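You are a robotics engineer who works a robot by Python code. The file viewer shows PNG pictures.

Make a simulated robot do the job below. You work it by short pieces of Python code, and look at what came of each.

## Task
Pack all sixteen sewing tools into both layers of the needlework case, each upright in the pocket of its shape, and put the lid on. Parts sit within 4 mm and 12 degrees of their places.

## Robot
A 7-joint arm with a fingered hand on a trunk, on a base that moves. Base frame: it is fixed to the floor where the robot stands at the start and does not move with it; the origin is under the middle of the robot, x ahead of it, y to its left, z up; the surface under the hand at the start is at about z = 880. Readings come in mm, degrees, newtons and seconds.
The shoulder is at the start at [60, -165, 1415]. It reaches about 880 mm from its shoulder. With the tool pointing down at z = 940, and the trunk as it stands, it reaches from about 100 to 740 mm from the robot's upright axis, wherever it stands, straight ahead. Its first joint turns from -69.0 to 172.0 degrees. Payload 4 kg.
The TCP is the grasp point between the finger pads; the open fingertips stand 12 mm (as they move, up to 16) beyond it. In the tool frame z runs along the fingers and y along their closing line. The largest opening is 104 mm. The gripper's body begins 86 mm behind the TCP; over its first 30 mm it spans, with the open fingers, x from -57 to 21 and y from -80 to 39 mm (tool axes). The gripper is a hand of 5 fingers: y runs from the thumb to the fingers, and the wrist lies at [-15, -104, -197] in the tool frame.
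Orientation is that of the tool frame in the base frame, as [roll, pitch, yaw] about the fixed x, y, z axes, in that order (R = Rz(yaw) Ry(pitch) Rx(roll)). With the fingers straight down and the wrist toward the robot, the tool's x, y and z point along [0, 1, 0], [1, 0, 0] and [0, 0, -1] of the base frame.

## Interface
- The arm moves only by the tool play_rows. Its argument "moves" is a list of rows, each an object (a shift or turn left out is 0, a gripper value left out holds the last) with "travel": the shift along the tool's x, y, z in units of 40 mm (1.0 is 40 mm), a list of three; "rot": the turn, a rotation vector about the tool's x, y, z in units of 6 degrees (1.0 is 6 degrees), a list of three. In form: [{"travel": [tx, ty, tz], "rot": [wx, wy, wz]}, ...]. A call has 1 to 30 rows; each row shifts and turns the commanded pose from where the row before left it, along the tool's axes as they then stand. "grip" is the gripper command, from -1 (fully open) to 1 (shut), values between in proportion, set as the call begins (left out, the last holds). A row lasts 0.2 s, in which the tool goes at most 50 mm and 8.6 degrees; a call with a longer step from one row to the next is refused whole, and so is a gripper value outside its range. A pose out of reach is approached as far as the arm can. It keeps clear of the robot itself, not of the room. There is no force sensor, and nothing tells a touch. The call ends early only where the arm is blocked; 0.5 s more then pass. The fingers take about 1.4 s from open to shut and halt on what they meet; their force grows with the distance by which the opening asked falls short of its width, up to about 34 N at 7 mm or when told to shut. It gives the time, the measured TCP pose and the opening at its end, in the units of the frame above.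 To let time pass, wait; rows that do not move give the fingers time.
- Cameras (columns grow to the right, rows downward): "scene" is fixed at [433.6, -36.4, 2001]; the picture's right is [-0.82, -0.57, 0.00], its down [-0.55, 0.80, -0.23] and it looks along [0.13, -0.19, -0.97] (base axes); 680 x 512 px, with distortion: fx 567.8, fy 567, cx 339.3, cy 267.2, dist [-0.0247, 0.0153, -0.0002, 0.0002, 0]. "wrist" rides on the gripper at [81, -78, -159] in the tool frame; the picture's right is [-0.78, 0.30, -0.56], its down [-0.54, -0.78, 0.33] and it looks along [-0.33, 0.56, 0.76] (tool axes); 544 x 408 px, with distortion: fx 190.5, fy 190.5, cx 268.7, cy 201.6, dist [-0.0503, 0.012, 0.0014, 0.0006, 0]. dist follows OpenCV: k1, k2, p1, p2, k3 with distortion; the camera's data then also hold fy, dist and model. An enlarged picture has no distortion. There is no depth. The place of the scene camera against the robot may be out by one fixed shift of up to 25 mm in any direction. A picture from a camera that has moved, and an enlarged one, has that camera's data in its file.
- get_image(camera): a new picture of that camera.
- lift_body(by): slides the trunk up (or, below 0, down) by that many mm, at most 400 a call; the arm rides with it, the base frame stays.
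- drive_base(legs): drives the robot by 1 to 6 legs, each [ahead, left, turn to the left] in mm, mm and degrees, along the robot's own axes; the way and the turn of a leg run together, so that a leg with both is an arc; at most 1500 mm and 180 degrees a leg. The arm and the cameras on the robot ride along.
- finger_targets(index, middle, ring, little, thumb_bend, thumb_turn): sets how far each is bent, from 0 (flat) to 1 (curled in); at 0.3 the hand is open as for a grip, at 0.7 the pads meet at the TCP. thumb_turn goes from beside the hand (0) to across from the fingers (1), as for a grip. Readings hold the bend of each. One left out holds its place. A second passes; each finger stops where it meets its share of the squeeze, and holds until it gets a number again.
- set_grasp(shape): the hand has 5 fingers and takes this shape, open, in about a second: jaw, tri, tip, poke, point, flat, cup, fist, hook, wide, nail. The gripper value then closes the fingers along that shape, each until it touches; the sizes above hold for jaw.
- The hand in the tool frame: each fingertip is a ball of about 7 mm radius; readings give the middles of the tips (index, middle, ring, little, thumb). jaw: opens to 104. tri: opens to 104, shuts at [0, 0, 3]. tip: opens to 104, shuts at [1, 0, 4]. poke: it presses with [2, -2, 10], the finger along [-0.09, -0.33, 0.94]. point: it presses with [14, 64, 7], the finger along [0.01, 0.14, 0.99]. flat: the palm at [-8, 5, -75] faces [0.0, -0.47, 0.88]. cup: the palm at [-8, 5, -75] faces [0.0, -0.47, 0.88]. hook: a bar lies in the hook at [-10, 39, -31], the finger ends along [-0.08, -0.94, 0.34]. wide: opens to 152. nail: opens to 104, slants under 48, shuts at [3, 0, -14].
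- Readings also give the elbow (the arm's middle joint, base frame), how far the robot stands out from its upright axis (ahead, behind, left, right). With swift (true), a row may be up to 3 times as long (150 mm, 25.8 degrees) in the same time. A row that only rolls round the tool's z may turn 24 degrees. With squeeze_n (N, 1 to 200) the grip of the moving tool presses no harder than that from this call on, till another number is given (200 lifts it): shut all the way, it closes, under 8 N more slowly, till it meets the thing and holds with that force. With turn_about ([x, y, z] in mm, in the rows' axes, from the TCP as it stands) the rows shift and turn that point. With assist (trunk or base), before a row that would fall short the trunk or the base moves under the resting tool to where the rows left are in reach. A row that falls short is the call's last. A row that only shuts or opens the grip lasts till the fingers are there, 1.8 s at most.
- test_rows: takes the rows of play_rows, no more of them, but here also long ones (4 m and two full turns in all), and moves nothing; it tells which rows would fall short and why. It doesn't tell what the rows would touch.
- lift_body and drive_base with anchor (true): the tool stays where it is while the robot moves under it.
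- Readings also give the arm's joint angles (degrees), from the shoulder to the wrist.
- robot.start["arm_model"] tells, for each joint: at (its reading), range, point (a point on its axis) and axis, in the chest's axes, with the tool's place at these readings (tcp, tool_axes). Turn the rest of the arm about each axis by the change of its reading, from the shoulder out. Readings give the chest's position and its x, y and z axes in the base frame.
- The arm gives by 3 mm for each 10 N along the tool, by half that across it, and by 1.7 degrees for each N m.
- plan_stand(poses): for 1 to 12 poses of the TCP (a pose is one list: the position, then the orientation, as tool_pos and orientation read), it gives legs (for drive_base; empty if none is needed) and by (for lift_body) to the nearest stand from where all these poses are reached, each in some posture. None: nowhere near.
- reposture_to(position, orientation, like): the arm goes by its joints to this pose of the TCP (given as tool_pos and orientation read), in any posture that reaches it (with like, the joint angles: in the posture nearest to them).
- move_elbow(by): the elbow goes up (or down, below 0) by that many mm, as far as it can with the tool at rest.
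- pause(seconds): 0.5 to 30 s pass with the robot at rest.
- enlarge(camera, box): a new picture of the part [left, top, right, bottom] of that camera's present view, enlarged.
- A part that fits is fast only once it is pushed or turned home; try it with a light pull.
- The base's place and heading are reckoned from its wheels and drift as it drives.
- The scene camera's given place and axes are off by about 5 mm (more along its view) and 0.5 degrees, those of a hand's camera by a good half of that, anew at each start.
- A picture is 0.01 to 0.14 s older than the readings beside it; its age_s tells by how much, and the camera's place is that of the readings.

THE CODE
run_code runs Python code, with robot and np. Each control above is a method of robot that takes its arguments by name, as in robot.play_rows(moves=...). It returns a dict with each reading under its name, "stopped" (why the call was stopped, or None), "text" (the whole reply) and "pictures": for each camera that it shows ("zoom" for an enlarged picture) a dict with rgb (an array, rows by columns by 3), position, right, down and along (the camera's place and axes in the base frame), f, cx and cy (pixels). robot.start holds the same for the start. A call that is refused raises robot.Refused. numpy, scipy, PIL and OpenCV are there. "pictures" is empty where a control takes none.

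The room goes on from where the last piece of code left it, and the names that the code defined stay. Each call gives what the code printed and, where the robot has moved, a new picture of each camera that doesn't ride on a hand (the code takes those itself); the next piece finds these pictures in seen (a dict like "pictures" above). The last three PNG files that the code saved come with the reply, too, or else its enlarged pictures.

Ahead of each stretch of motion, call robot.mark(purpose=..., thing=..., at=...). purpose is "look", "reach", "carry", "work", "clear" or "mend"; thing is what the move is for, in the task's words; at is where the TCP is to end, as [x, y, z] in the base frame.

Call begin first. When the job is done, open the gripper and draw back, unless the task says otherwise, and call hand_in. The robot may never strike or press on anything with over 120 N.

Request:
begin()

```text
The code runs in /workdir/runs/start0.
t: 0.0
tool_pos: [287.0, -483.5, 1132.8]
orientation: [-180.0, -0.1, 90.1]
gripper_width: 103.8
shape: jaw
bend: [0.3, 0.3, 0.3, 0.3, 0.3, 0.97]
fingertips: [[5.4, 58.2, 2.3], [-11.2, 58.2, 4.1], [-27.7, 59.2, -0.1], [-42.6, 57.5, -18.3], [0.3, -58.6, 2.0]]
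joint angles: [-26.8, 32.5, 61.2, 120.8, 64.1, -89.9, -21.1]
elbow: [-55.3, -363.3, 1162.8]
trunk travel left (down, up): [-910.0, 0.0]
robot x, y, heading: [1.5, 2.4, 0.1]
stands out: [363.0, 240.0, 240.0, 547.0]
chest position: [-0.6, -5.5, 1414.4]
chest axes: [[1.0, 0.0, -0.0001], [0.0, 1.0, 0.0037], [0.0001, -0.0037, 1.0]]
at 0 s; pictures: scene
```

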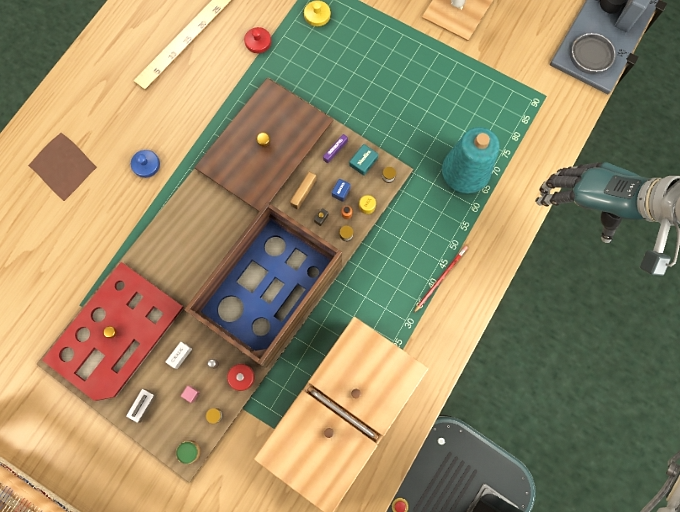

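```python
import numpy as np, cv2
from PIL import Image
print(robot.start.keys())
print(robot.start['text'])
print(robot.start['arm_model'])
s=robot.get_image(camera='scene')
p=s['pictures']['scene']
print({k:v for k,v in p.items() if k!='rgb'})
Z={}
def zoom(cam,box,name):
    r=robot.enlarge(camera=cam,box=box)
    p=r['pictures']['zoom']
    Z[name]=p
    Image.fromarray(p['rgb']).save(name+'.png')
    print(name,p['rgb'].shape,{k:v for k,v in p.items() if k!='rgb'})
    return p
zoom('scene',[270,110,430,250],'zA')
zoom('scene',[180,195,360,375],'zC')
zoom('scene',[110,330,270,480],'zB')
```

```text
dict_keys(['stopped', 'text', 't', 'tool_pos', 'orientation', 'gripper_width', 'shape', 'bend', 'fingertips', 'joint angles', 'elbow', 'trunk travel left (down, up)', 'robot x, y, heading', 'stands out', 'chest position', 'chest axes', 'pictures', 'arm_model'])
t: 0.0
tool_pos: [287.0, -483.5, 1132.8]
orientation: [-180.0, -0.1, 90.1]
gripper_width: 103.8
shape: jaw
bend: [0.3, 0.3, 0.3, 0.3, 0.3, 0.97]
fingertips: [[5.4, 58.2, 2.3], [-11.2, 58.2, 4.1], [-27.7, 59.2, -0.1], [-42.6, 57.5, -18.3], [0.3, -58.6, 2.0]]
joint angles: [-26.8, 32.5, 61.2, 120.8, 64.1, -89.9, -21.1]
elbow: [-55.3, -363.3, 1162.8]
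trunk travel left (down, up): [-910.0, 0.0]
robot x, y, heading: [1.5, 2.4, 0.1]
stands out: [363.0, 240.0, 240.0, 547.0]
chest position: [-0.6, -5.5, 1414.4]
chest axes: [[1.0, 0.0, -0.0001], [0.0, 1.0, 0.0037], [0.0001, -0.0037, 1.0]]
{'at': [-26.76, 32.54, 61.19, 120.82, 64.13, -89.87, -21.12], 'range': [[-66.0, 170.0], [-23.0, 147.0], [-147.0, 147.0], [2.0, 144.0], [-164.0, 164.0], [-115.0, 115.0], [-172.0, 172.0]], 'point': [[59.8, -89.8, 0.2], [59.8, -159.8, 0.5], [21.1, -215.0, -76.1], [-56.4, -358.4, -250.6], [20.1, -411.8, -203.8], [182.5, -489.4, -81.5], [215.6, -489.7, -125.4]], 'axis': [[0.0, -1.0, 0.0037], [-0.8929, 0.0016, 0.4502], [-0.3795, -0.5407, -0.7508], [-0.6657, -0.4039, 0.6274], [0.7462, -0.3568, 0.5621], [-0.2876, -0.9342, -0.2112], [0.6022, -0.0049, -0.7984]], 'slides': [False, False, False, False, False, False, False], 'tcp': [287.0, -475.6, -278.8], 'tool_axes': [[-0.0001, 1.0, -0.0062], [1.0, 0.0001, 0.0004], [0.0004, -0.0062, -1.0]]}
{'position': array([ 433.6,  -36.4, 2001. ]), 'right': array([-0.8227, -0.5684,  0.    ]), 'down': array([-0.5529,  0.8003, -0.2319]), 'along': array([ 0.1318, -0.1908, -0.9727]), 'f': 567.8, 'cx': 339.3, 'cy': 267.2, 'fy': 567.0, 'dist': array([-0.0247,  0.0153, -0.0002,  0.0002,  0.    ]), 'model': 'radial', 'age_s': 0.098}
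zA (513, 680, 3) {'position': array([ 433.6,  -36.4, 2001. ]), 'right': array([-0.8227, -0.5684,  0.    ]), 'down': array([-0.5529,  0.8003, -0.2319]), 'along': array([ 0.1318, -0.1908, -0.9727]), 'f': 2073.4, 'cx': 300.8, 'cy': 576.0, 'age_s': 0.098}
zC (513, 680, 3) {'position': array([ 433.6,  -36.4, 2001. ]), 'right': array([-0.8227, -0.5684,  0.    ]), 'down': array([-0.5529,  0.8003, -0.2319]), 'along': array([ 0.1318, -0.1908, -0.9727]), 'f': 1612.4, 'cx': 537.4, 'cy': 205.6, 'age_s': 0.098}
zB (513, 680, 3) {'position': array([ 433.6,  -36.4, 2001. ]), 'right': array([-0.8227, -0.5684,  0.    ]), 'down': array([-0.5529,  0.8003, -0.2319]), 'along': array([ 0.1318, -0.1908, -0.9727]), 'f': 1922.2, 'cx': 848.1, 'cy': -213.2, 'age_s': 0.098}
at 0 s; pictures: zA.png, zC.png, zB.png
```

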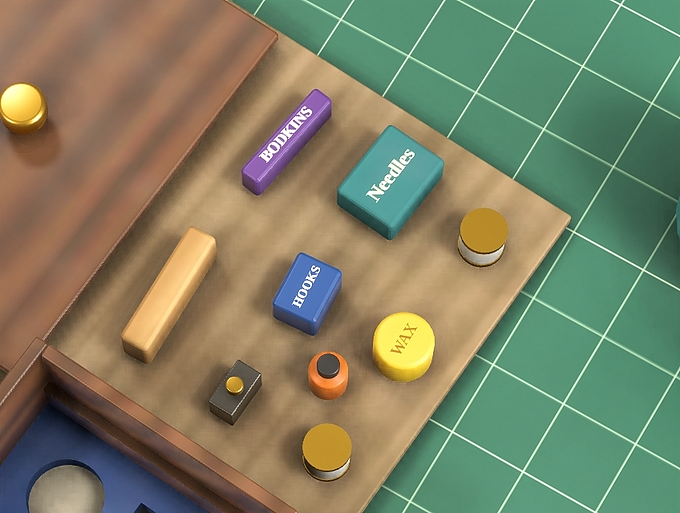

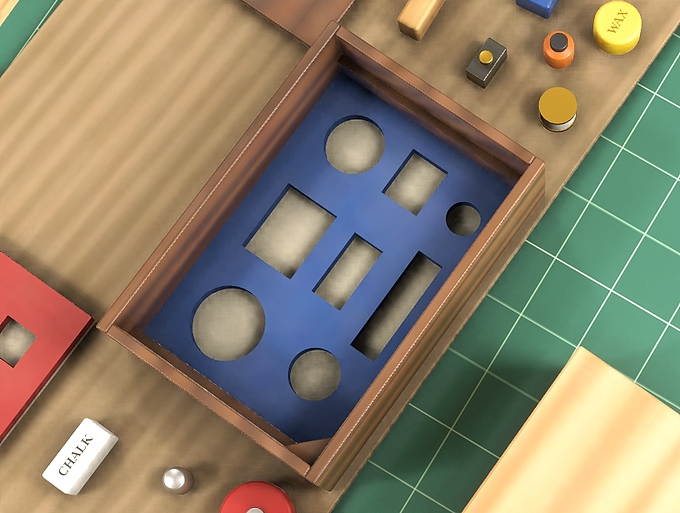

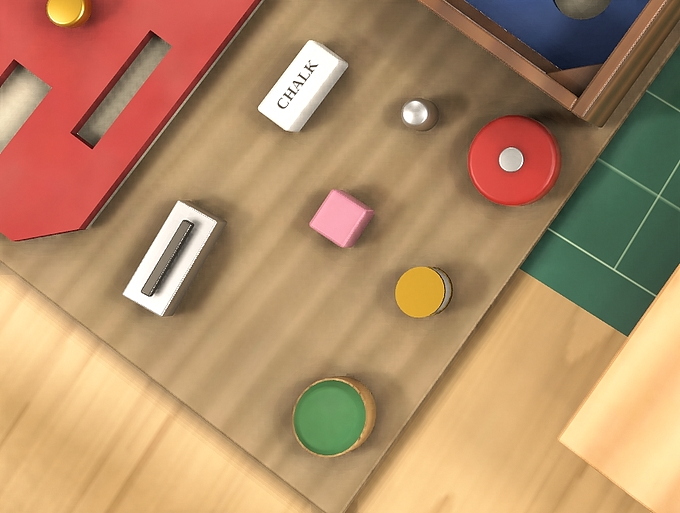

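```python
zoom('scene',[30,255,195,405],'zT')
zoom('scene',[185,70,345,215],'zL')
zoom('scene',[0,0,680,512],'zAll')
```

```text
zT (513, 680, 3) {'position': array([ 433.6,  -36.4, 2001. ]), 'right': array([-0.8227, -0.5684,  0.    ]), 'down': array([-0.5529,  0.8003, -0.2319]), 'along': array([ 0.1318, -0.1908, -0.9727]), 'f': 1926.5, 'cx': 1113.7, 'cy': 41.4, 'age_s': 0.098}
zL (513, 680, 3) {'position': array([ 433.6,  -36.4, 2001. ]), 'right': array([-0.8227, -0.5684,  0.    ]), 'down': array([-0.5529,  0.8003, -0.2319]), 'along': array([ 0.1318, -0.1908, -0.9727]), 'f': 1995.5, 'cx': 602.1, 'cy': 696.7, 'age_s': 0.098}
zAll (513, 680, 3) {'position': array([ 433.6,  -36.4, 2001. ]), 'right': array([-0.8227, -0.5684,  0.    ]), 'down': array([-0.5529,  0.8003, -0.2319]), 'along': array([ 0.1318, -0.1908, -0.9727]), 'f': 562.6, 'cx': 339.3, 'cy': 267.5, 'age_s': 0.098}
at 0 s; pictures: zT.png, zL.png, zAll.png
```

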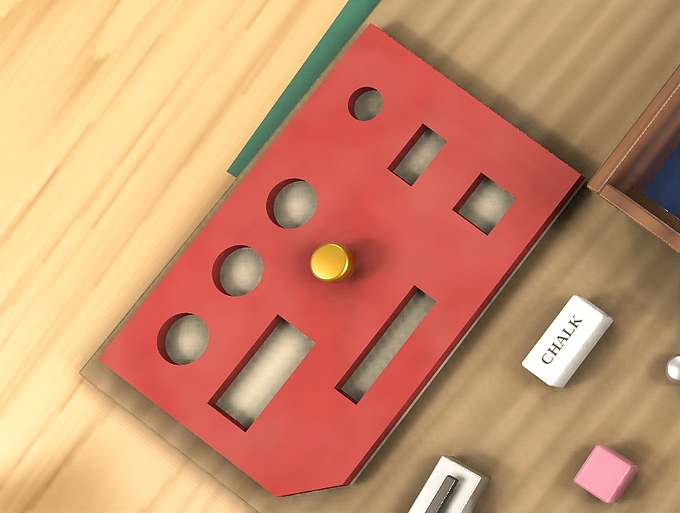

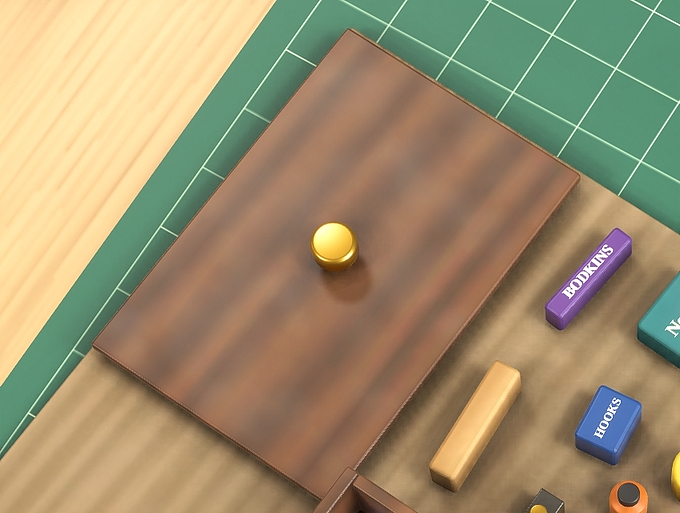

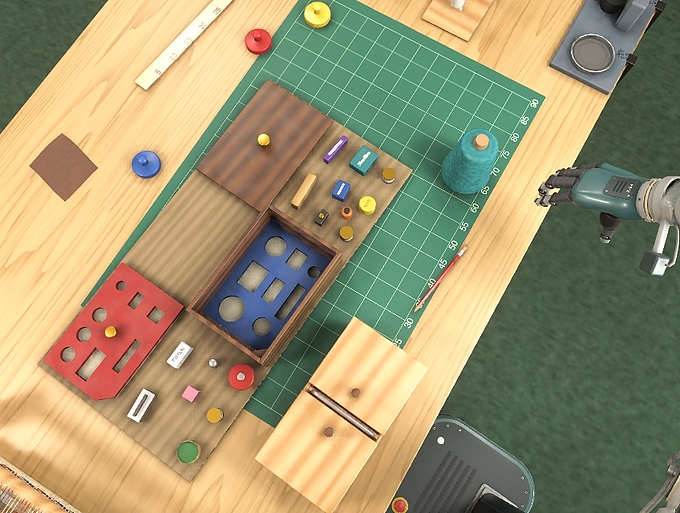

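```python
w=robot.get_image(camera='wrist')['pictures']['wrist']
print({k:v for k,v in w.items() if k!='rgb'})
Image.fromarray(w['rgb']).resize((1088,816),Image.LANCZOS).save('w0.png')
def axes(p):
    R=np.array([p['right'],p['down'],p['along']],float)
    U,_,Vt=np.linalg.svd(R); return U@Vt
def proj(p,X):
    X=np.asarray(X,float); c=(X-p['position'])@axes(p).T
    x=c[...,0]/c[...,2]; y=c[...,1]/c[...,2]
    if 'dist' in p:
        k1,k2,p1,p2,k3=p['dist']; r2=x*x+y*y; g=1+k1*r2+k2*r2**2+k3*r2**3
        x,y=x*g+2*p1*x*y+p2*(r2+2*x*x), y*g+p1*(r2+2*y*y)+2*p2*x*y
    return np.stack([p['f']*x+p['cx'],p.get('fy',p['f'])*y+p['cy']],-1)
def ray(p,uv):
    uv=np.asarray(uv,float)
    x=(uv[...,0]-p['cx'])/p['f']; y=(uv[...,1]-p['cy'])/p.get('fy',p['f'])
    if 'dist' in p:
        k1,k2,p1,p2,k3=p['dist']; x0,y0=x.copy(),y.copy()
        for i in range(30):
            r2=x*x+y*y; g=1+k1*r2+k2*r2**2+k3*r2**3
            x,y=(x0-2*p1*x*y-p2*(r2+2*x*x))/g,(y0-p1*(r2+2*y*y)-2*p2*x*y)/g
    return np.stack([x,y,np.ones_like(x)],-1)@axes(p)
def back(p,uv,z):
    d=ray(p,uv); t=(z-p['position'][2])/d[...,2]
    return p['position']+d*t[...,None]
for nm,uv in dict(board1=(411,170),board2=(192,482),board3=(39,365),cone=(470,170),lidknob=(263,139),trayknob=(109,332),case=(267,285),box1=(357,317),box2=(427,368),box3=(332,511),box4=(256,459)).items():
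    print(nm,back(p,uv,885).round(1))
p0=p
```

```text
{'position': array([ 208.9, -403.3, 1291.1]), 'right': array([ 0.2965, -0.7776,  0.5544]), 'down': array([-0.7772, -0.5338, -0.3331]), 'along': array([ 0.555 , -0.3321, -0.7626]), 'f': 190.5, 'cx': 268.7, 'cy': 201.6, 'fy': 190.5, 'dist': array([-0.0503,  0.012 ,  0.0014,  0.0006,  0.    ]), 'model': 'radial', 'age_s': 0.097}
board1 [ 580.4 -514.8  885. ]
board2 [576.5 239.3 885. ]
board3 [955.6 239.9 885. ]
cone [ 477.9 -585.8  885. ]
lidknob [ 879.6 -394.8  885. ]
trayknob [884.1 111.7 885. ]
case [ 683.3 -142.6  885. ]
box1 [ 498.3 -191.7  885. ]
box2 [ 330.3 -186.3  885. ]
box3 [333.4 132.3 885. ]
box4 [502.9 138.2 885. ]
at 0 s; pictures: w0.png
```

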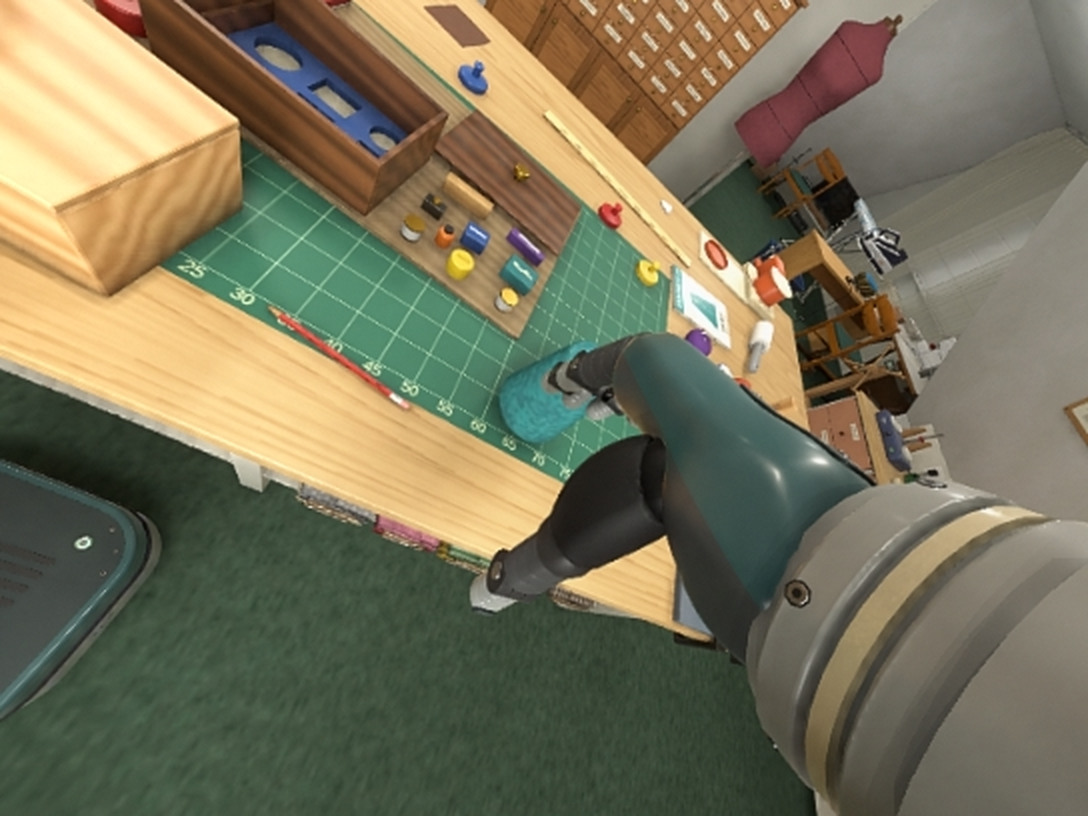

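```python
zoom('wrist',[190,70,282,170],'wA')
zoom('wrist',[70,0,230,115],'wC')
zoom('wrist',[205,45,305,140],'wL')
```

```text
wA (410, 544, 3) {'position': array([ 208.9, -403.3, 1291.1]), 'right': array([ 0.2965, -0.7776,  0.5544]), 'down': array([-0.7772, -0.5338, -0.3331]), 'along': array([ 0.555 , -0.3321, -0.7626]), 'f': 747.8, 'cx': 404.9, 'cy': 533.9, 'age_s': 0.097}
wC (410, 544, 3) {'position': array([ 208.9, -403.3, 1291.1]), 'right': array([ 0.2965, -0.7776,  0.5544]), 'down': array([-0.7772, -0.5338, -0.3331]), 'along': array([ 0.555 , -0.3321, -0.7626]), 'f': 604.6, 'cx': 668.5, 'cy': 683.8, 'age_s': 0.097}
wL (410, 544, 3) {'position': array([ 208.9, -403.3, 1291.1]), 'right': array([ 0.2965, -0.7776,  0.5544]), 'down': array([-0.7772, -0.5338, -0.3331]), 'along': array([ 0.555 , -0.3321, -0.7626]), 'f': 773.9, 'cx': 330.3, 'cy': 661.4, 'age_s': 0.097}
at 0 s; pictures: wA.png, wC.png, wL.png
```

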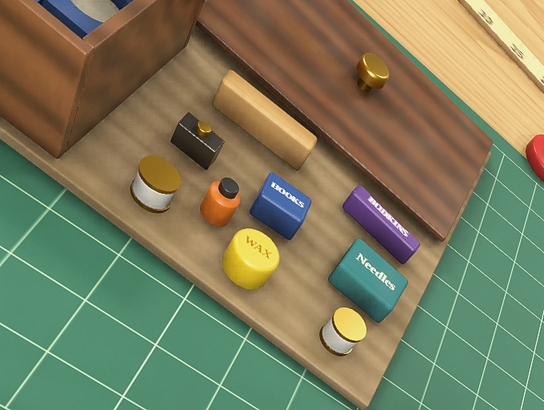

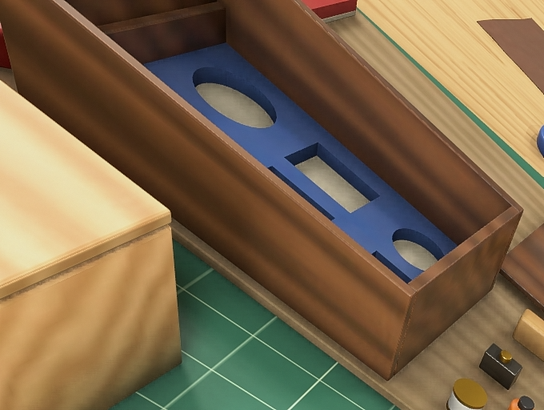

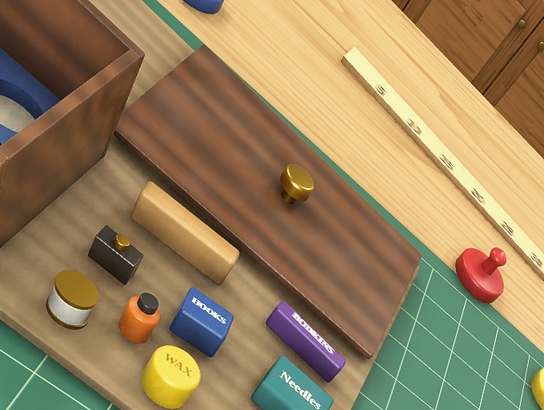

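```python
import pickle, time
def mosaic(cam,box,zf=6.0):
    base=robot.get_image(camera=cam)['pictures'][cam]
    H,W=base['rgb'].shape[:2]
    tw,th=W/zf,H/zf
    nx=int(np.ceil((box[2]-box[0]-tw)/(tw*0.88)))+1; ny=int(np.ceil((box[3]-box[1]-th)/(th*0.88)))+1
    xs=np.linspace(box[0],max(box[0],box[2]-tw),max(nx,1)); ys=np.linspace(box[1],max(box[1],box[3]-th),max(ny,1))
    tiles=[]
    for y in ys:
        for x in xs:
            b=[int(round(x)),int(round(y)),int(round(x+tw)),int(round(y+th))]
            b=[max(b[0],0),max(b[1],0),min(b[2],W),min(b[3],H)]
            tiles.append(robot.enlarge(camera=cam,box=b)['pictures']['zoom'])
    F=base['f']*zf
    ext=[]
    for t in tiles:
        h,w_=t['rgb'].shape[:2]
        ext.append([(-t['cx'])/t['f']*F,(-t['cy'])/t['f']*F,(w_-1-t['cx'])/t['f']*F,(h-1-t['cy'])/t['f']*F])
    ext=np.array(ext); x0,y0=np.floor(ext[:,0].min()),np.floor(ext[:,1].min()); x1,y1=np.ceil(ext[:,2].max()),np.ceil(ext[:,3].max())
    OW,OH=int(x1-x0+1),int(y1-y0+1)
    acc=np.zeros((OH,OW,3),np.float32); ws=np.zeros((OH,OW),np.float32)
    for t in tiles:
        h,w_=t['rgb'].shape[:2]; s=F/t['f']
        M=np.array([[s,0,-t['cx']*s-x0],[0,s,-t['cy']*s-y0]])
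        wx=np.minimum(np.arange(w_),np.arange(w_)[::-1]).astype(np.float32); wy=np.minimum(np.arange(h),np.arange(h)[::-1]).astype(np.float32)
        wt=np.clip(np.minimum(wx[None,:],wy[:,None])-1,0,30)**2+0
        im=cv2.warpAffine(t['rgb'].astype(np.float32),M,(OW,OH),flags=cv2.INTER_CUBIC)
        wt=cv2.warpAffine(wt,M,(OW,OH))
        acc+=im*wt[...,None]; ws+=wt
    out=np.clip(acc/np.maximum(ws,1e-6)[...,None],0,255).astype(np.uint8)
    t=tiles[0]
    return dict(rgb=out,position=np.array(t['position'],float),right=t['right'],down=t['down'],along=t['along'],f=F,cx=-x0,cy=-y0)
t0=time.time()
S0=mosaic('scene',[30,70,440,490])
W0=mosaic('wrist',[0,0,330,230])
print(time.time()-t0,S0['rgb'].shape,W0['rgb'].shape)
pickle.dump(dict(S0=S0,W0=W0),open('m0.pkl','wb'))
def ortho(p,z,x0,x1,y0,y1,s=3.0):
    # image: up = +x, left = +y
    xs=x1-np.arange(int((x1-x0)*s))/s; ys=y1-np.arange(int((y1-y0)*s))/s
    X,Y=np.meshgrid(xs,ys,indexing='ij')
    uv=proj(p,np.stack([X,Y,np.full_like(X,z)],-1)).astype(np.float32)
    return cv2.remap(p['rgb'],uv[...,0],uv[...,1],cv2.INTER_CUBIC)
def grid(im,x0,x1,y0,y1,s,step=50):
    im=im.copy()
    for x in np.arange(np.ceil(x0/step)*step,x1,step):
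        r=int(round((x1-x)*s)); cv2.line(im,(0,r),(12,r),(255,255,0),1); cv2.putText(im,str(int(x)),(14,r+4),0,0.4,(255,255,0),1)
    for y in np.arange(np.ceil(y0/step)*step,y1,step):
        c=int(round((y1-y)*s)); cv2.line(im,(c,0),(c,12),(255,255,0),1); cv2.putText(im,str(int(y)),(c-12,24),0,0.4,(255,255,0),1)
    return im
def save(im,n): Image.fromarray(im).save(n+'.png')
save(grid(ortho(S0,895,540,1000,-550,280,1.6),540,1000,-550,280,1.6),'o1')
save(W0['rgb'][::1,::1],'W0')
save(cv2.resize(S0['rgb'],None,fx=0.5,fy=0.5,interpolation=cv2.INTER_AREA),'S0h')
```

```text
58.293988943099976 (2546, 2481, 3) (1474, 2107, 3)
at 0 s; pictures: o1.png, S0h.png
```

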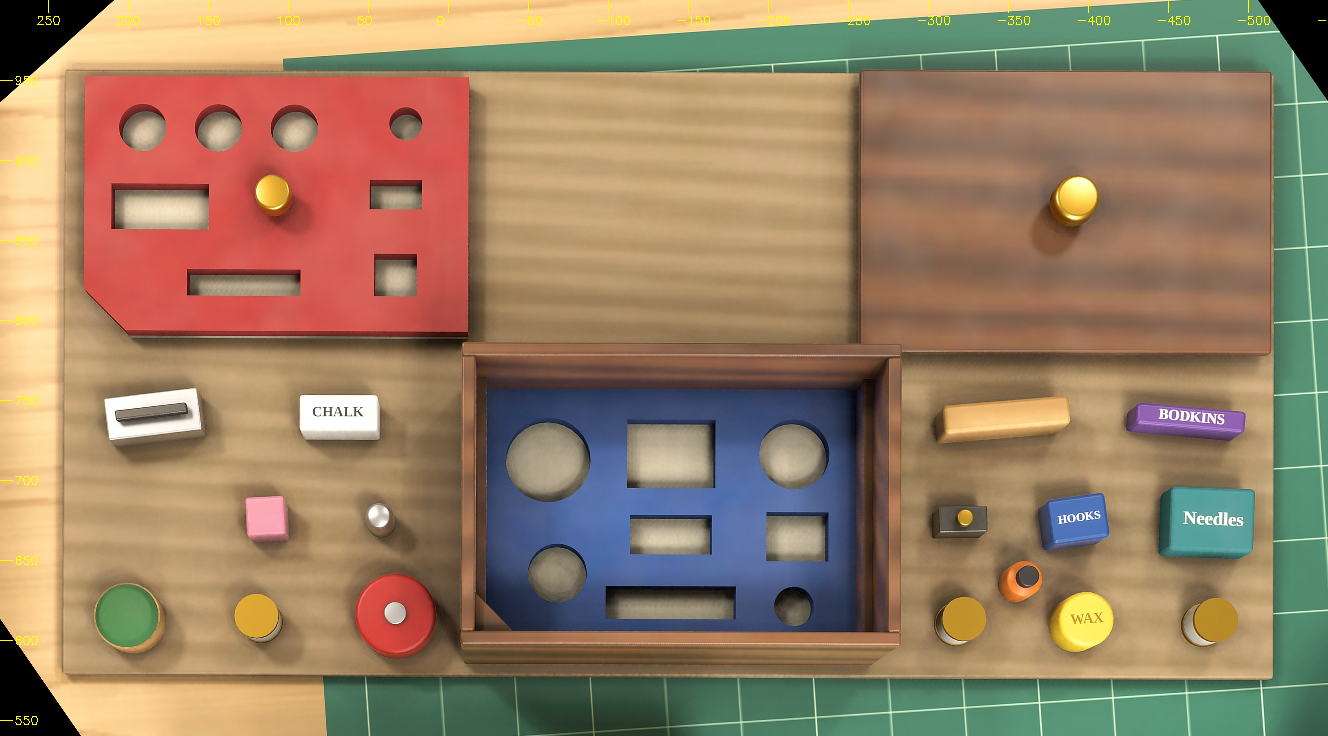

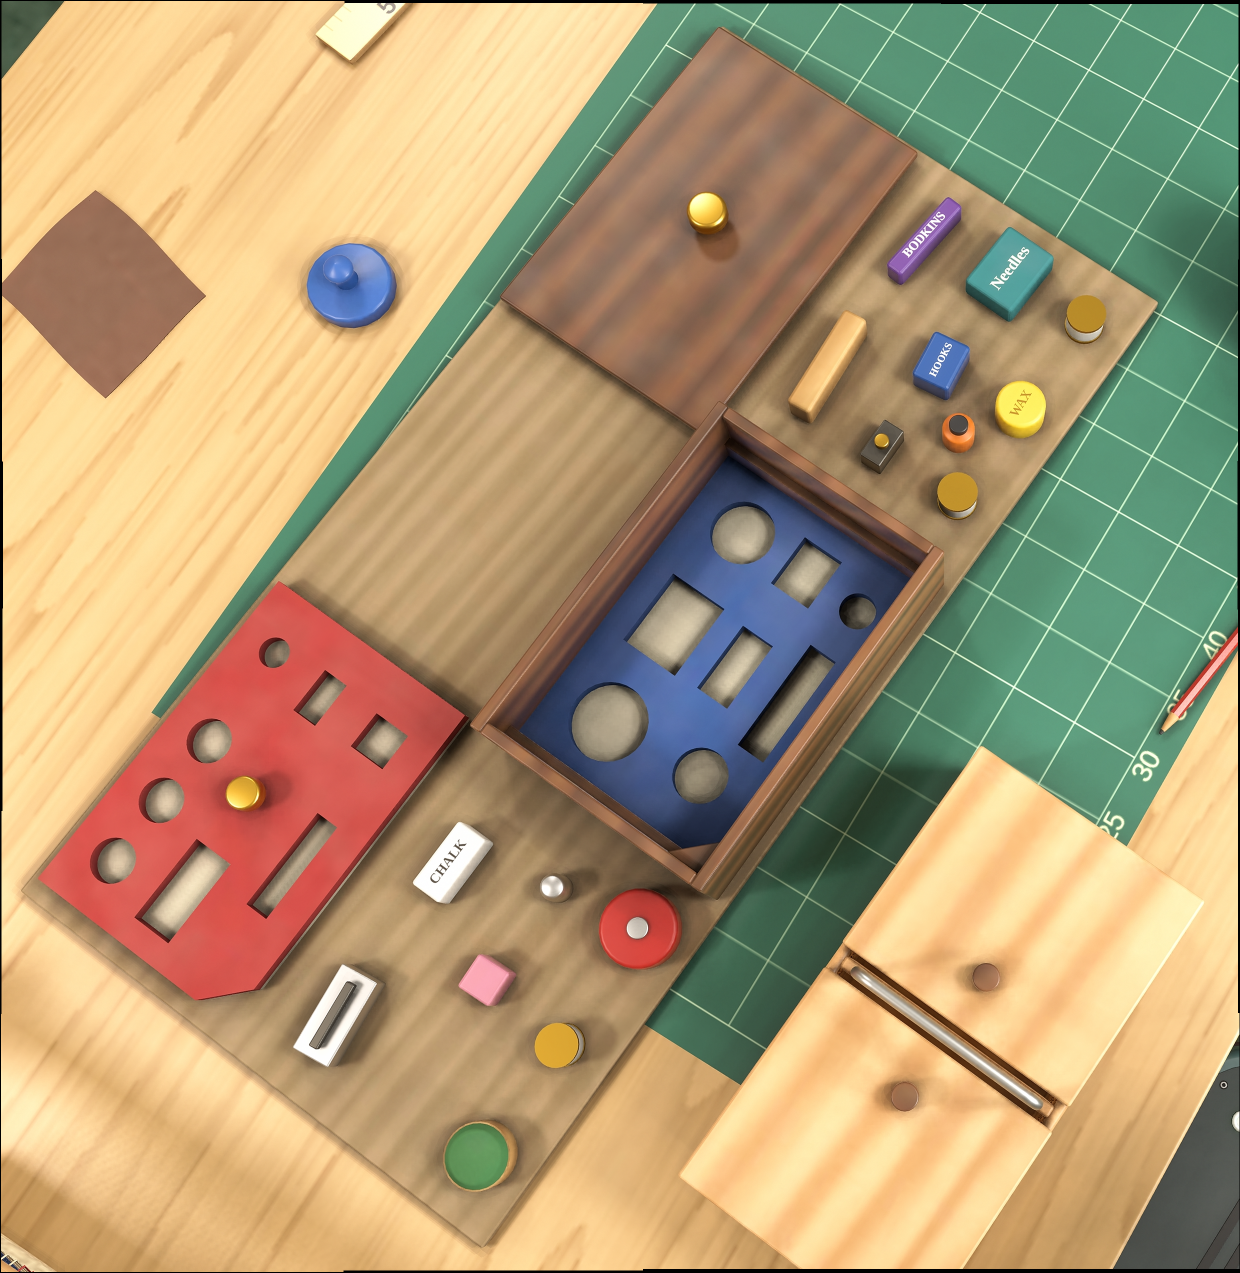

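```python
save(grid(ortho(S0,905,570,800,-525,-250,4.5),570,800,-525,-250,4.5,10*2),'oA')
save(grid(ortho(S0,905,570,800,-290,0,4.5),570,800,-290,0,4.5,20),'oC')
save(grid(ortho(S0,905,570,800,-20,250,4.5),570,800,-20,250,4.5,20),'oB')
for uv in [(387,511),(440,420),(520,270),(610,95),(665,0)]:
    print(back(p0,uv,880).round())
```

```text
[249.  75. 880.]
[ 256. -118.  880.]
[ 280. -460.  880.]
[ 317. -916.  880.]
[  328. -1206.   880.]
at 0 s; pictures: oA.png, oC.png, oB.png
```

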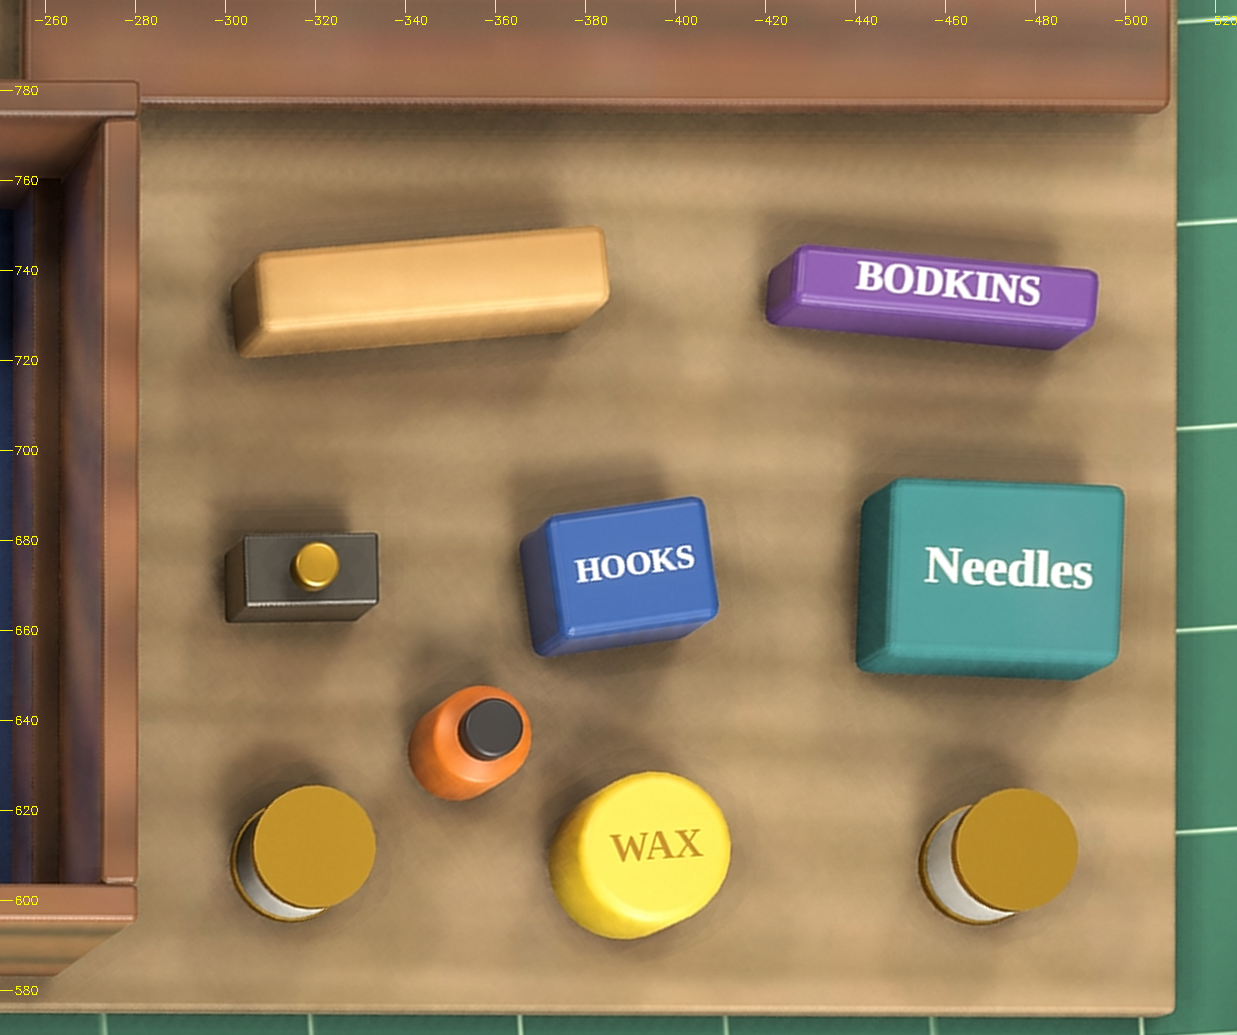

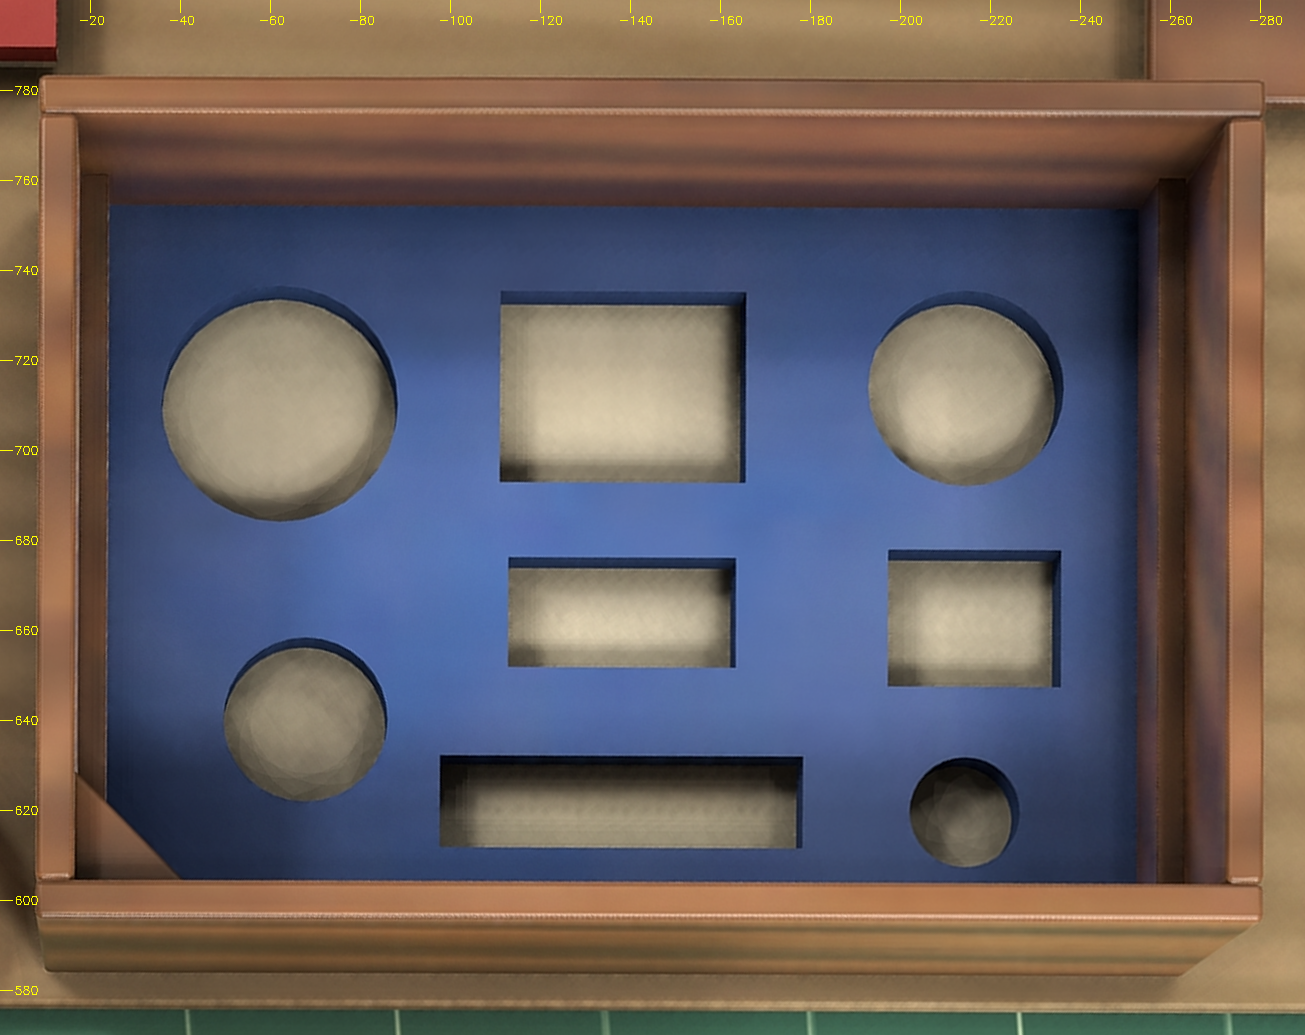

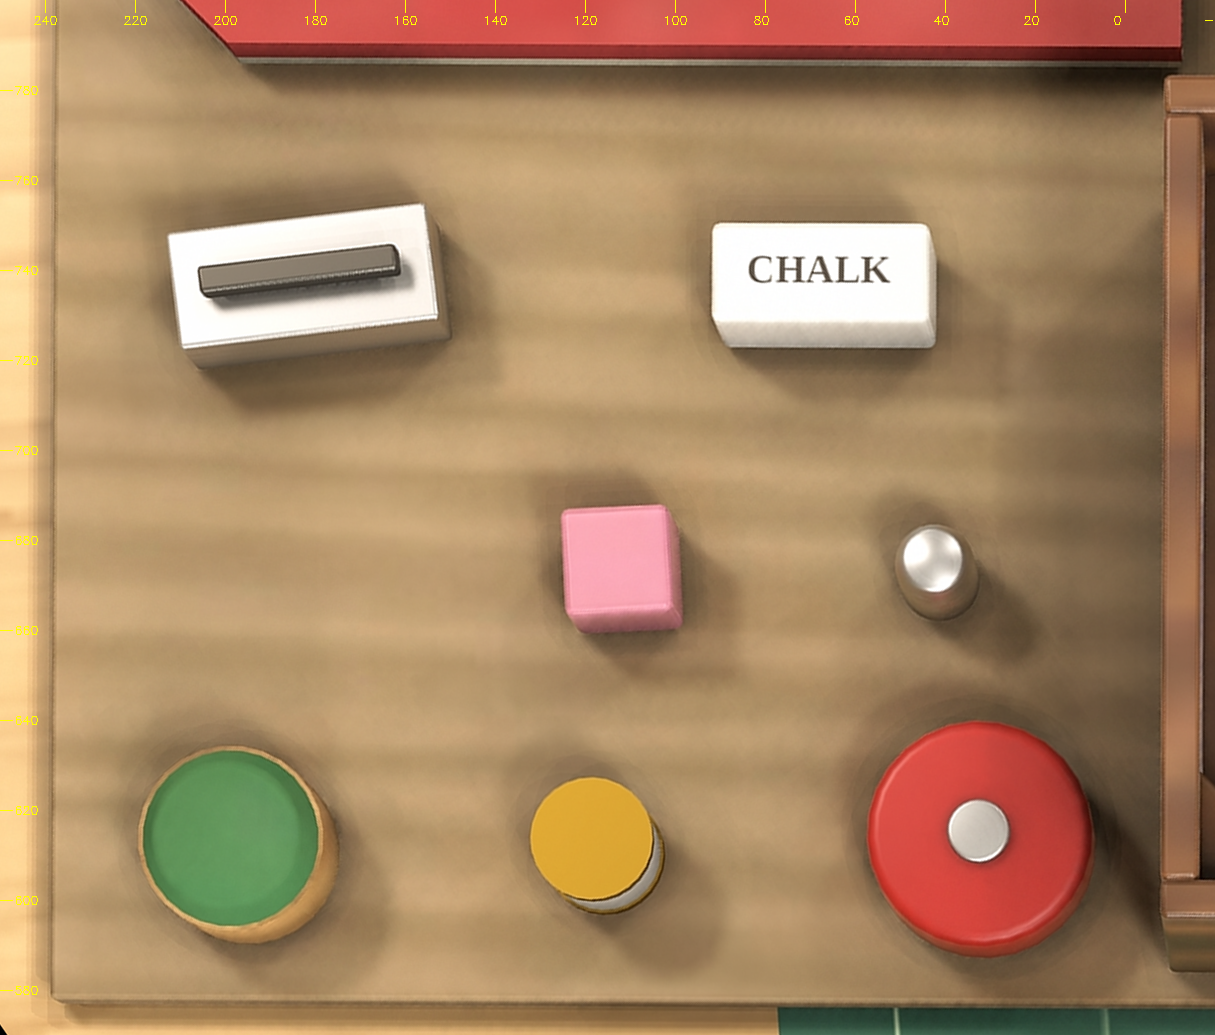

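View /workdir/runs/start0/W0.png

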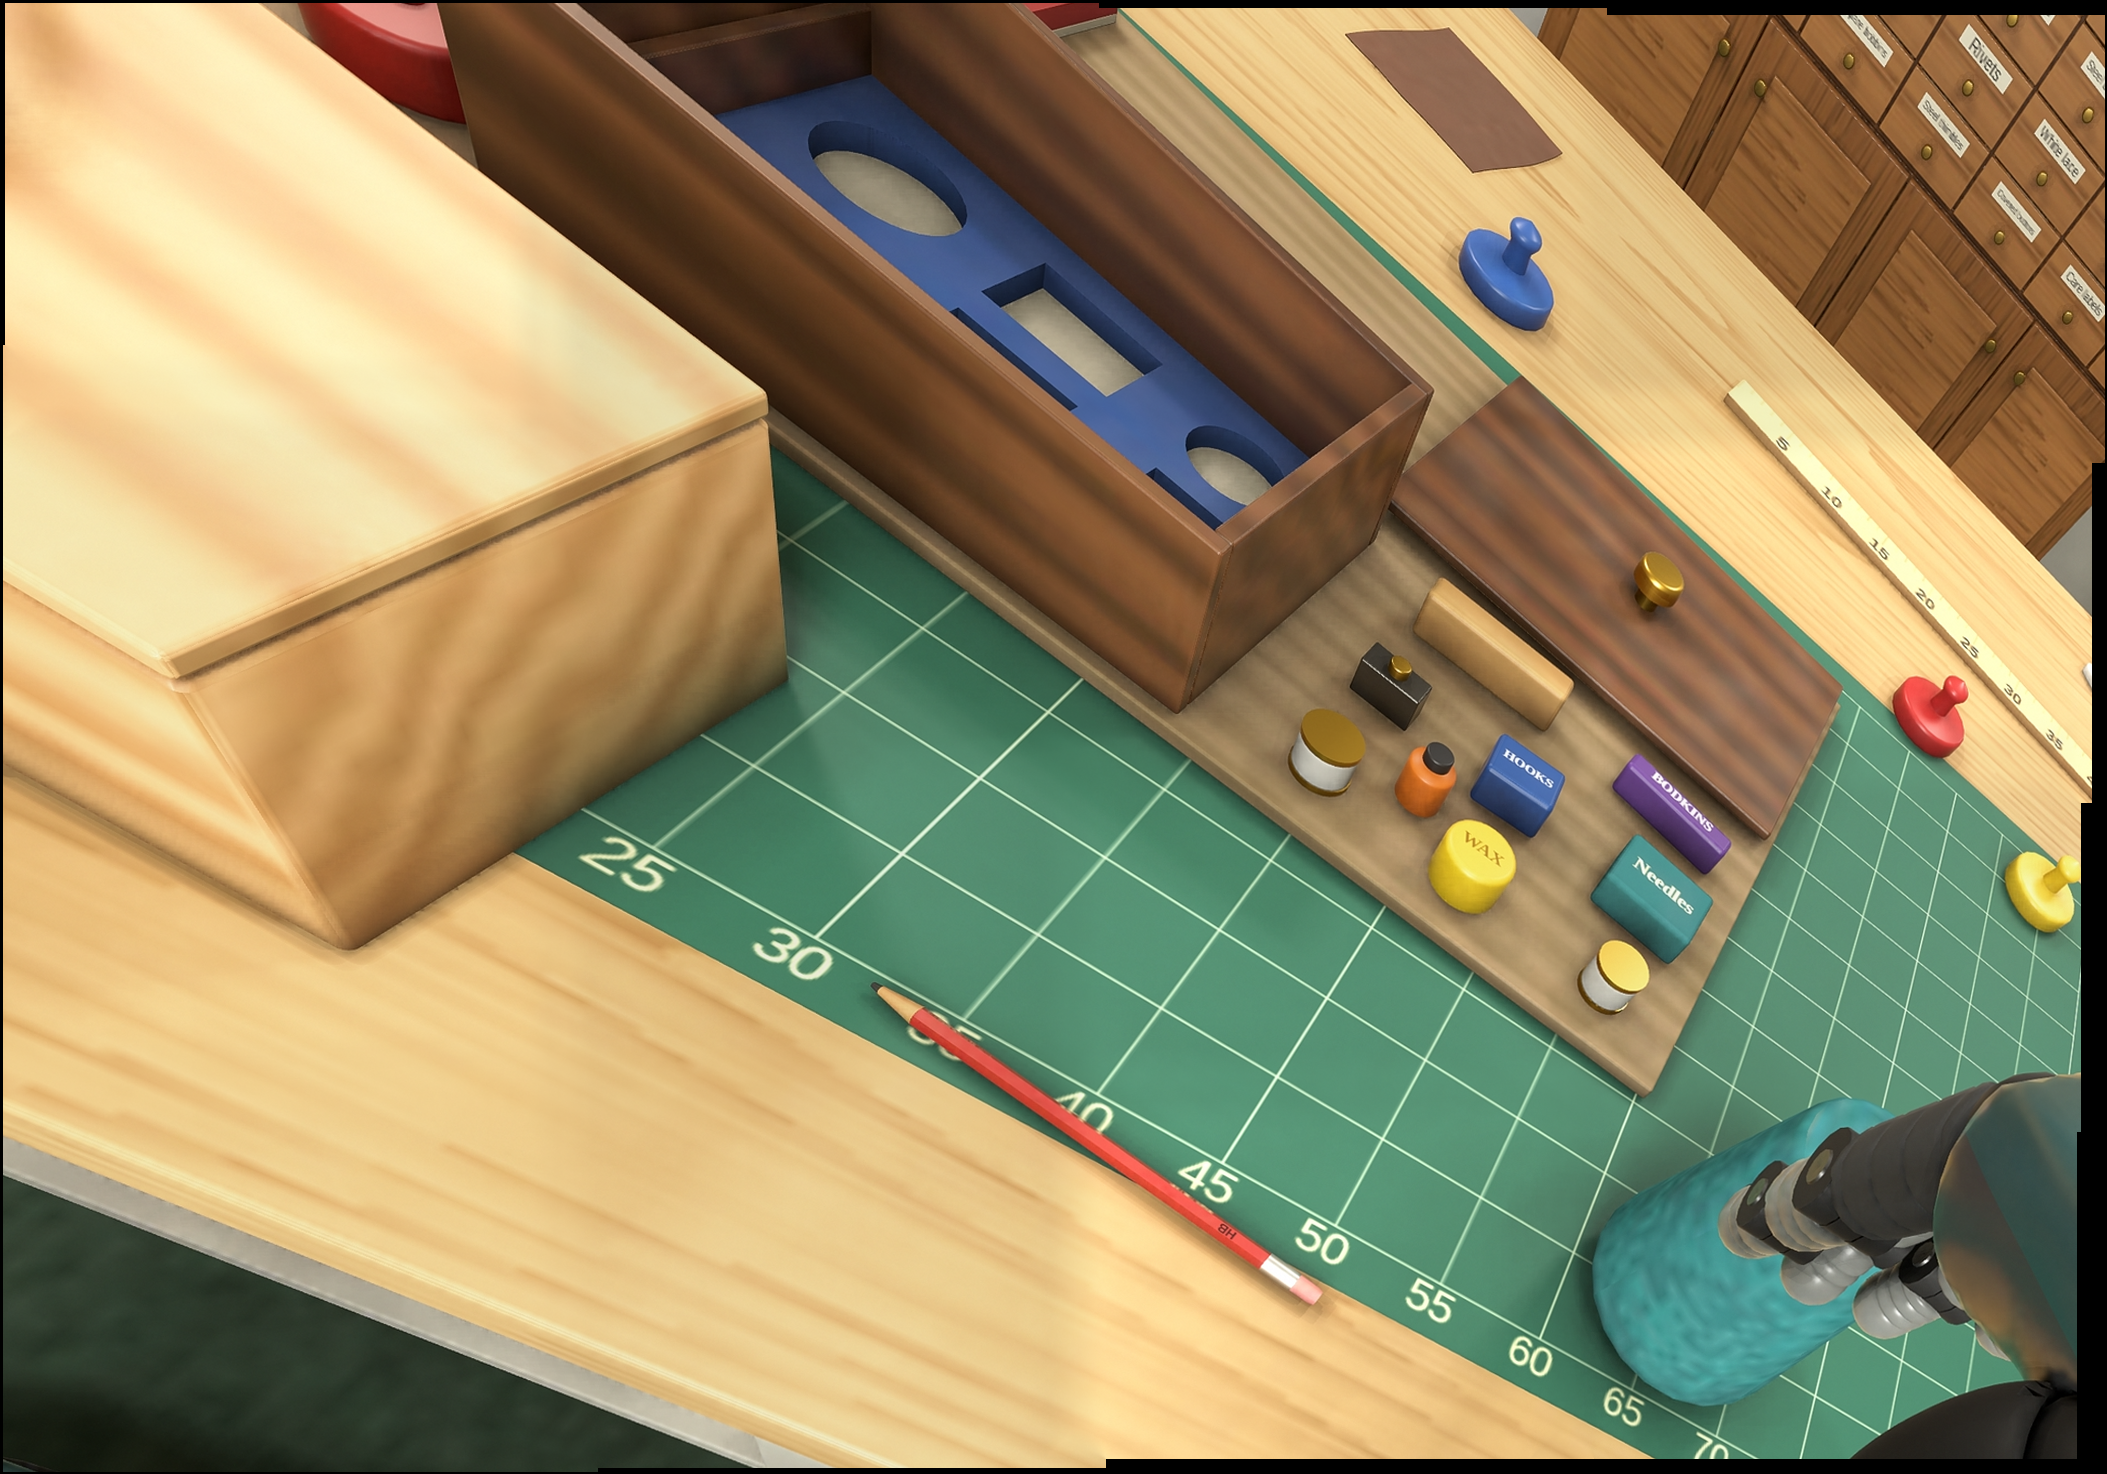

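```python
from scipy.optimize import least_squares
from scipy.spatial.transform import Rotation as Rot
corr={
'boardFR':((1158,302),(1648,1087)),'lidFR':((917,153),(1768,829)),'lidBR':((721,27),(1842,689)),'lidBL':((501,297),(1522,376)),
'lidknob':((706,209),(1661,572)),'caseBR':((723,402),(1433,390)),'caseFR':((944,552),(1222,551)),'caseFRb':((944,596),(1180,711)),
'npBL':((626,640),(1046,263)),'npBR':((676,575),(1162,368)),'npFL':((675,674),(982,291)),
'spA':((957,492),(1333,737)),'spB':((1086,314),(1624,966)),'cap':((958,425),(1439,755)),'btn':((881,440),(1401,664)),
'sb1':((983,746),(765,395)),'sb2':((1203,902),(166,660)),'pa1':((96,191),(1561,154)),'pa2':((205,296),(1473,172)),'pa3':((105,397),(1346,35)),'pen':((1162,732),(874,986))}
def adj(p,d):
    q=dict(p); R=Rot.from_rotvec(np.radians(d[3:6])).as_matrix(); A=axes(p)@R.T
    q['position']=np.array(p['position'])+d[:3]; q['right'],q['down'],q['along']=A; return q
def tri(cams,uvs):
    A=np.zeros((3,3)); b=np.zeros(3)
    for c,uv in zip(cams,uvs):
        d=ray(c,uv); d/=np.linalg.norm(d); P=np.eye(3)-np.outer(d,d); A+=P; b+=P@c['position']
    return np.linalg.solve(A,b)
def res(v,out=False):
    s=adj(S0,v[:6]); w=adj(W0,v[6:]); r=[]; P={}
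    for k,(a,b) in corr.items():
        a=np.array(a)*2+0.5; X=tri([s,w],[a,b]); P[k]=X
        r+=list((proj(s,X)-a)/2)+list((proj(w,X)-b)/1.5)
    r+=list(v[:3]/12)+list(v[3:6]/0.4)+list(v[6:9]/2)+list(v[9:]/0.25)
    r+=[(P['pa1'][2]-P['pa2'][2])/1,(P['pa1'][2]-P['pa3'][2])/1,(P['lidFR'][2]-P['lidBR'][2]),(P['lidFR'][2]-P['lidBL'][2]),(P['caseBR'][2]-P['caseFR'][2]),P['spA'][2]-P['spB'][2]]
    return P if out else np.array(r)
o=least_squares(res,np.zeros(12),loss='soft_l1'); print(o.x.round(2),o.cost)
for k,X in res(o.x,True).items(): print(k,X.round(1))
dS=o.x[:6].copy()
```

```text
[ 1.52  1.88 -2.46  0.23 -0.32 -0.27 -0.04 -0.05  0.07  0.23 -0.03  0.09] 24.219238552522985
boardFR [ 582.2 -511.   886.4]
lidFR [ 781.6 -504.3  901.7]
lidBR [ 956.2 -508.6  898.7]
lidBL [ 958.9 -253.6  900.6]
lidknob [ 872.  -379.6  920.1]
caseBR [ 763.9 -262.2  969.9]
caseFR [ 591.7 -260.2  968.8]
caseFRb [ 589.6 -256.8  887.8]
npBL [ 740.1 -107.1  905.8]
npBR [ 739.5 -161.2  903.8]
npFL [ 699.8 -106.5  904.9]
spA [ 617.2 -312.8  906.7]
spB [ 615.8 -468.4  906.7]
cap [ 641.8 -350.2  914.2]
btn [ 679.4 -313.4  909.8]
sb1 [ 501.7 -170.   985.6]
sb2 [ 343.9 -166.9  983.1]
pa1 [1258.2 -157.8  881.9]
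pa2 [1141.7 -140.2  881.4]
pa3 [1150.   -42.4  881.8]
pen [ 416.1 -258.5  880.7]
at 0 s; pictures: none, as the robot has not moved
```

```python
zoom('wrist',[0,170,220,335],'wU1')
zoom('wrist',[140,220,340,370],'wU2')
zoom('scene',[380,380,560,512],'sU')
```

```text
wU1 (410, 544, 3) {'position': array([ 208.9, -403.3, 1291.1]), 'right': array([ 0.2965, -0.7776,  0.5544]), 'down': array([-0.7772, -0.5338, -0.3331]), 'along': array([ 0.555 , -0.3321, -0.7626]), 'f': 439.9, 'cx': 656.9, 'cy': 83.3, 'age_s': 0.097}
wU2 (410, 544, 3) {'position': array([ 208.9, -403.3, 1291.1]), 'right': array([ 0.2965, -0.7776,  0.5544]), 'down': array([-0.7772, -0.5338, -0.3331]), 'along': array([ 0.555 , -0.3321, -0.7626]), 'f': 495.7, 'cx': 351.3, 'cy': -47.9, 'age_s': 0.097}
sU (513, 680, 3) {'position': array([ 433.6,  -36.4, 2001. ]), 'right': array([-0.8227, -0.5684,  0.    ]), 'down': array([-0.5529,  0.8003, -0.2319]), 'along': array([ 0.1318, -0.1908, -0.9727]), 'f': 2128.5, 'cx': -152.9, 'cy': -418.1, 'age_s': 0.098}
at 0 s; pictures: wU1.png, wU2.png, sU.png
```

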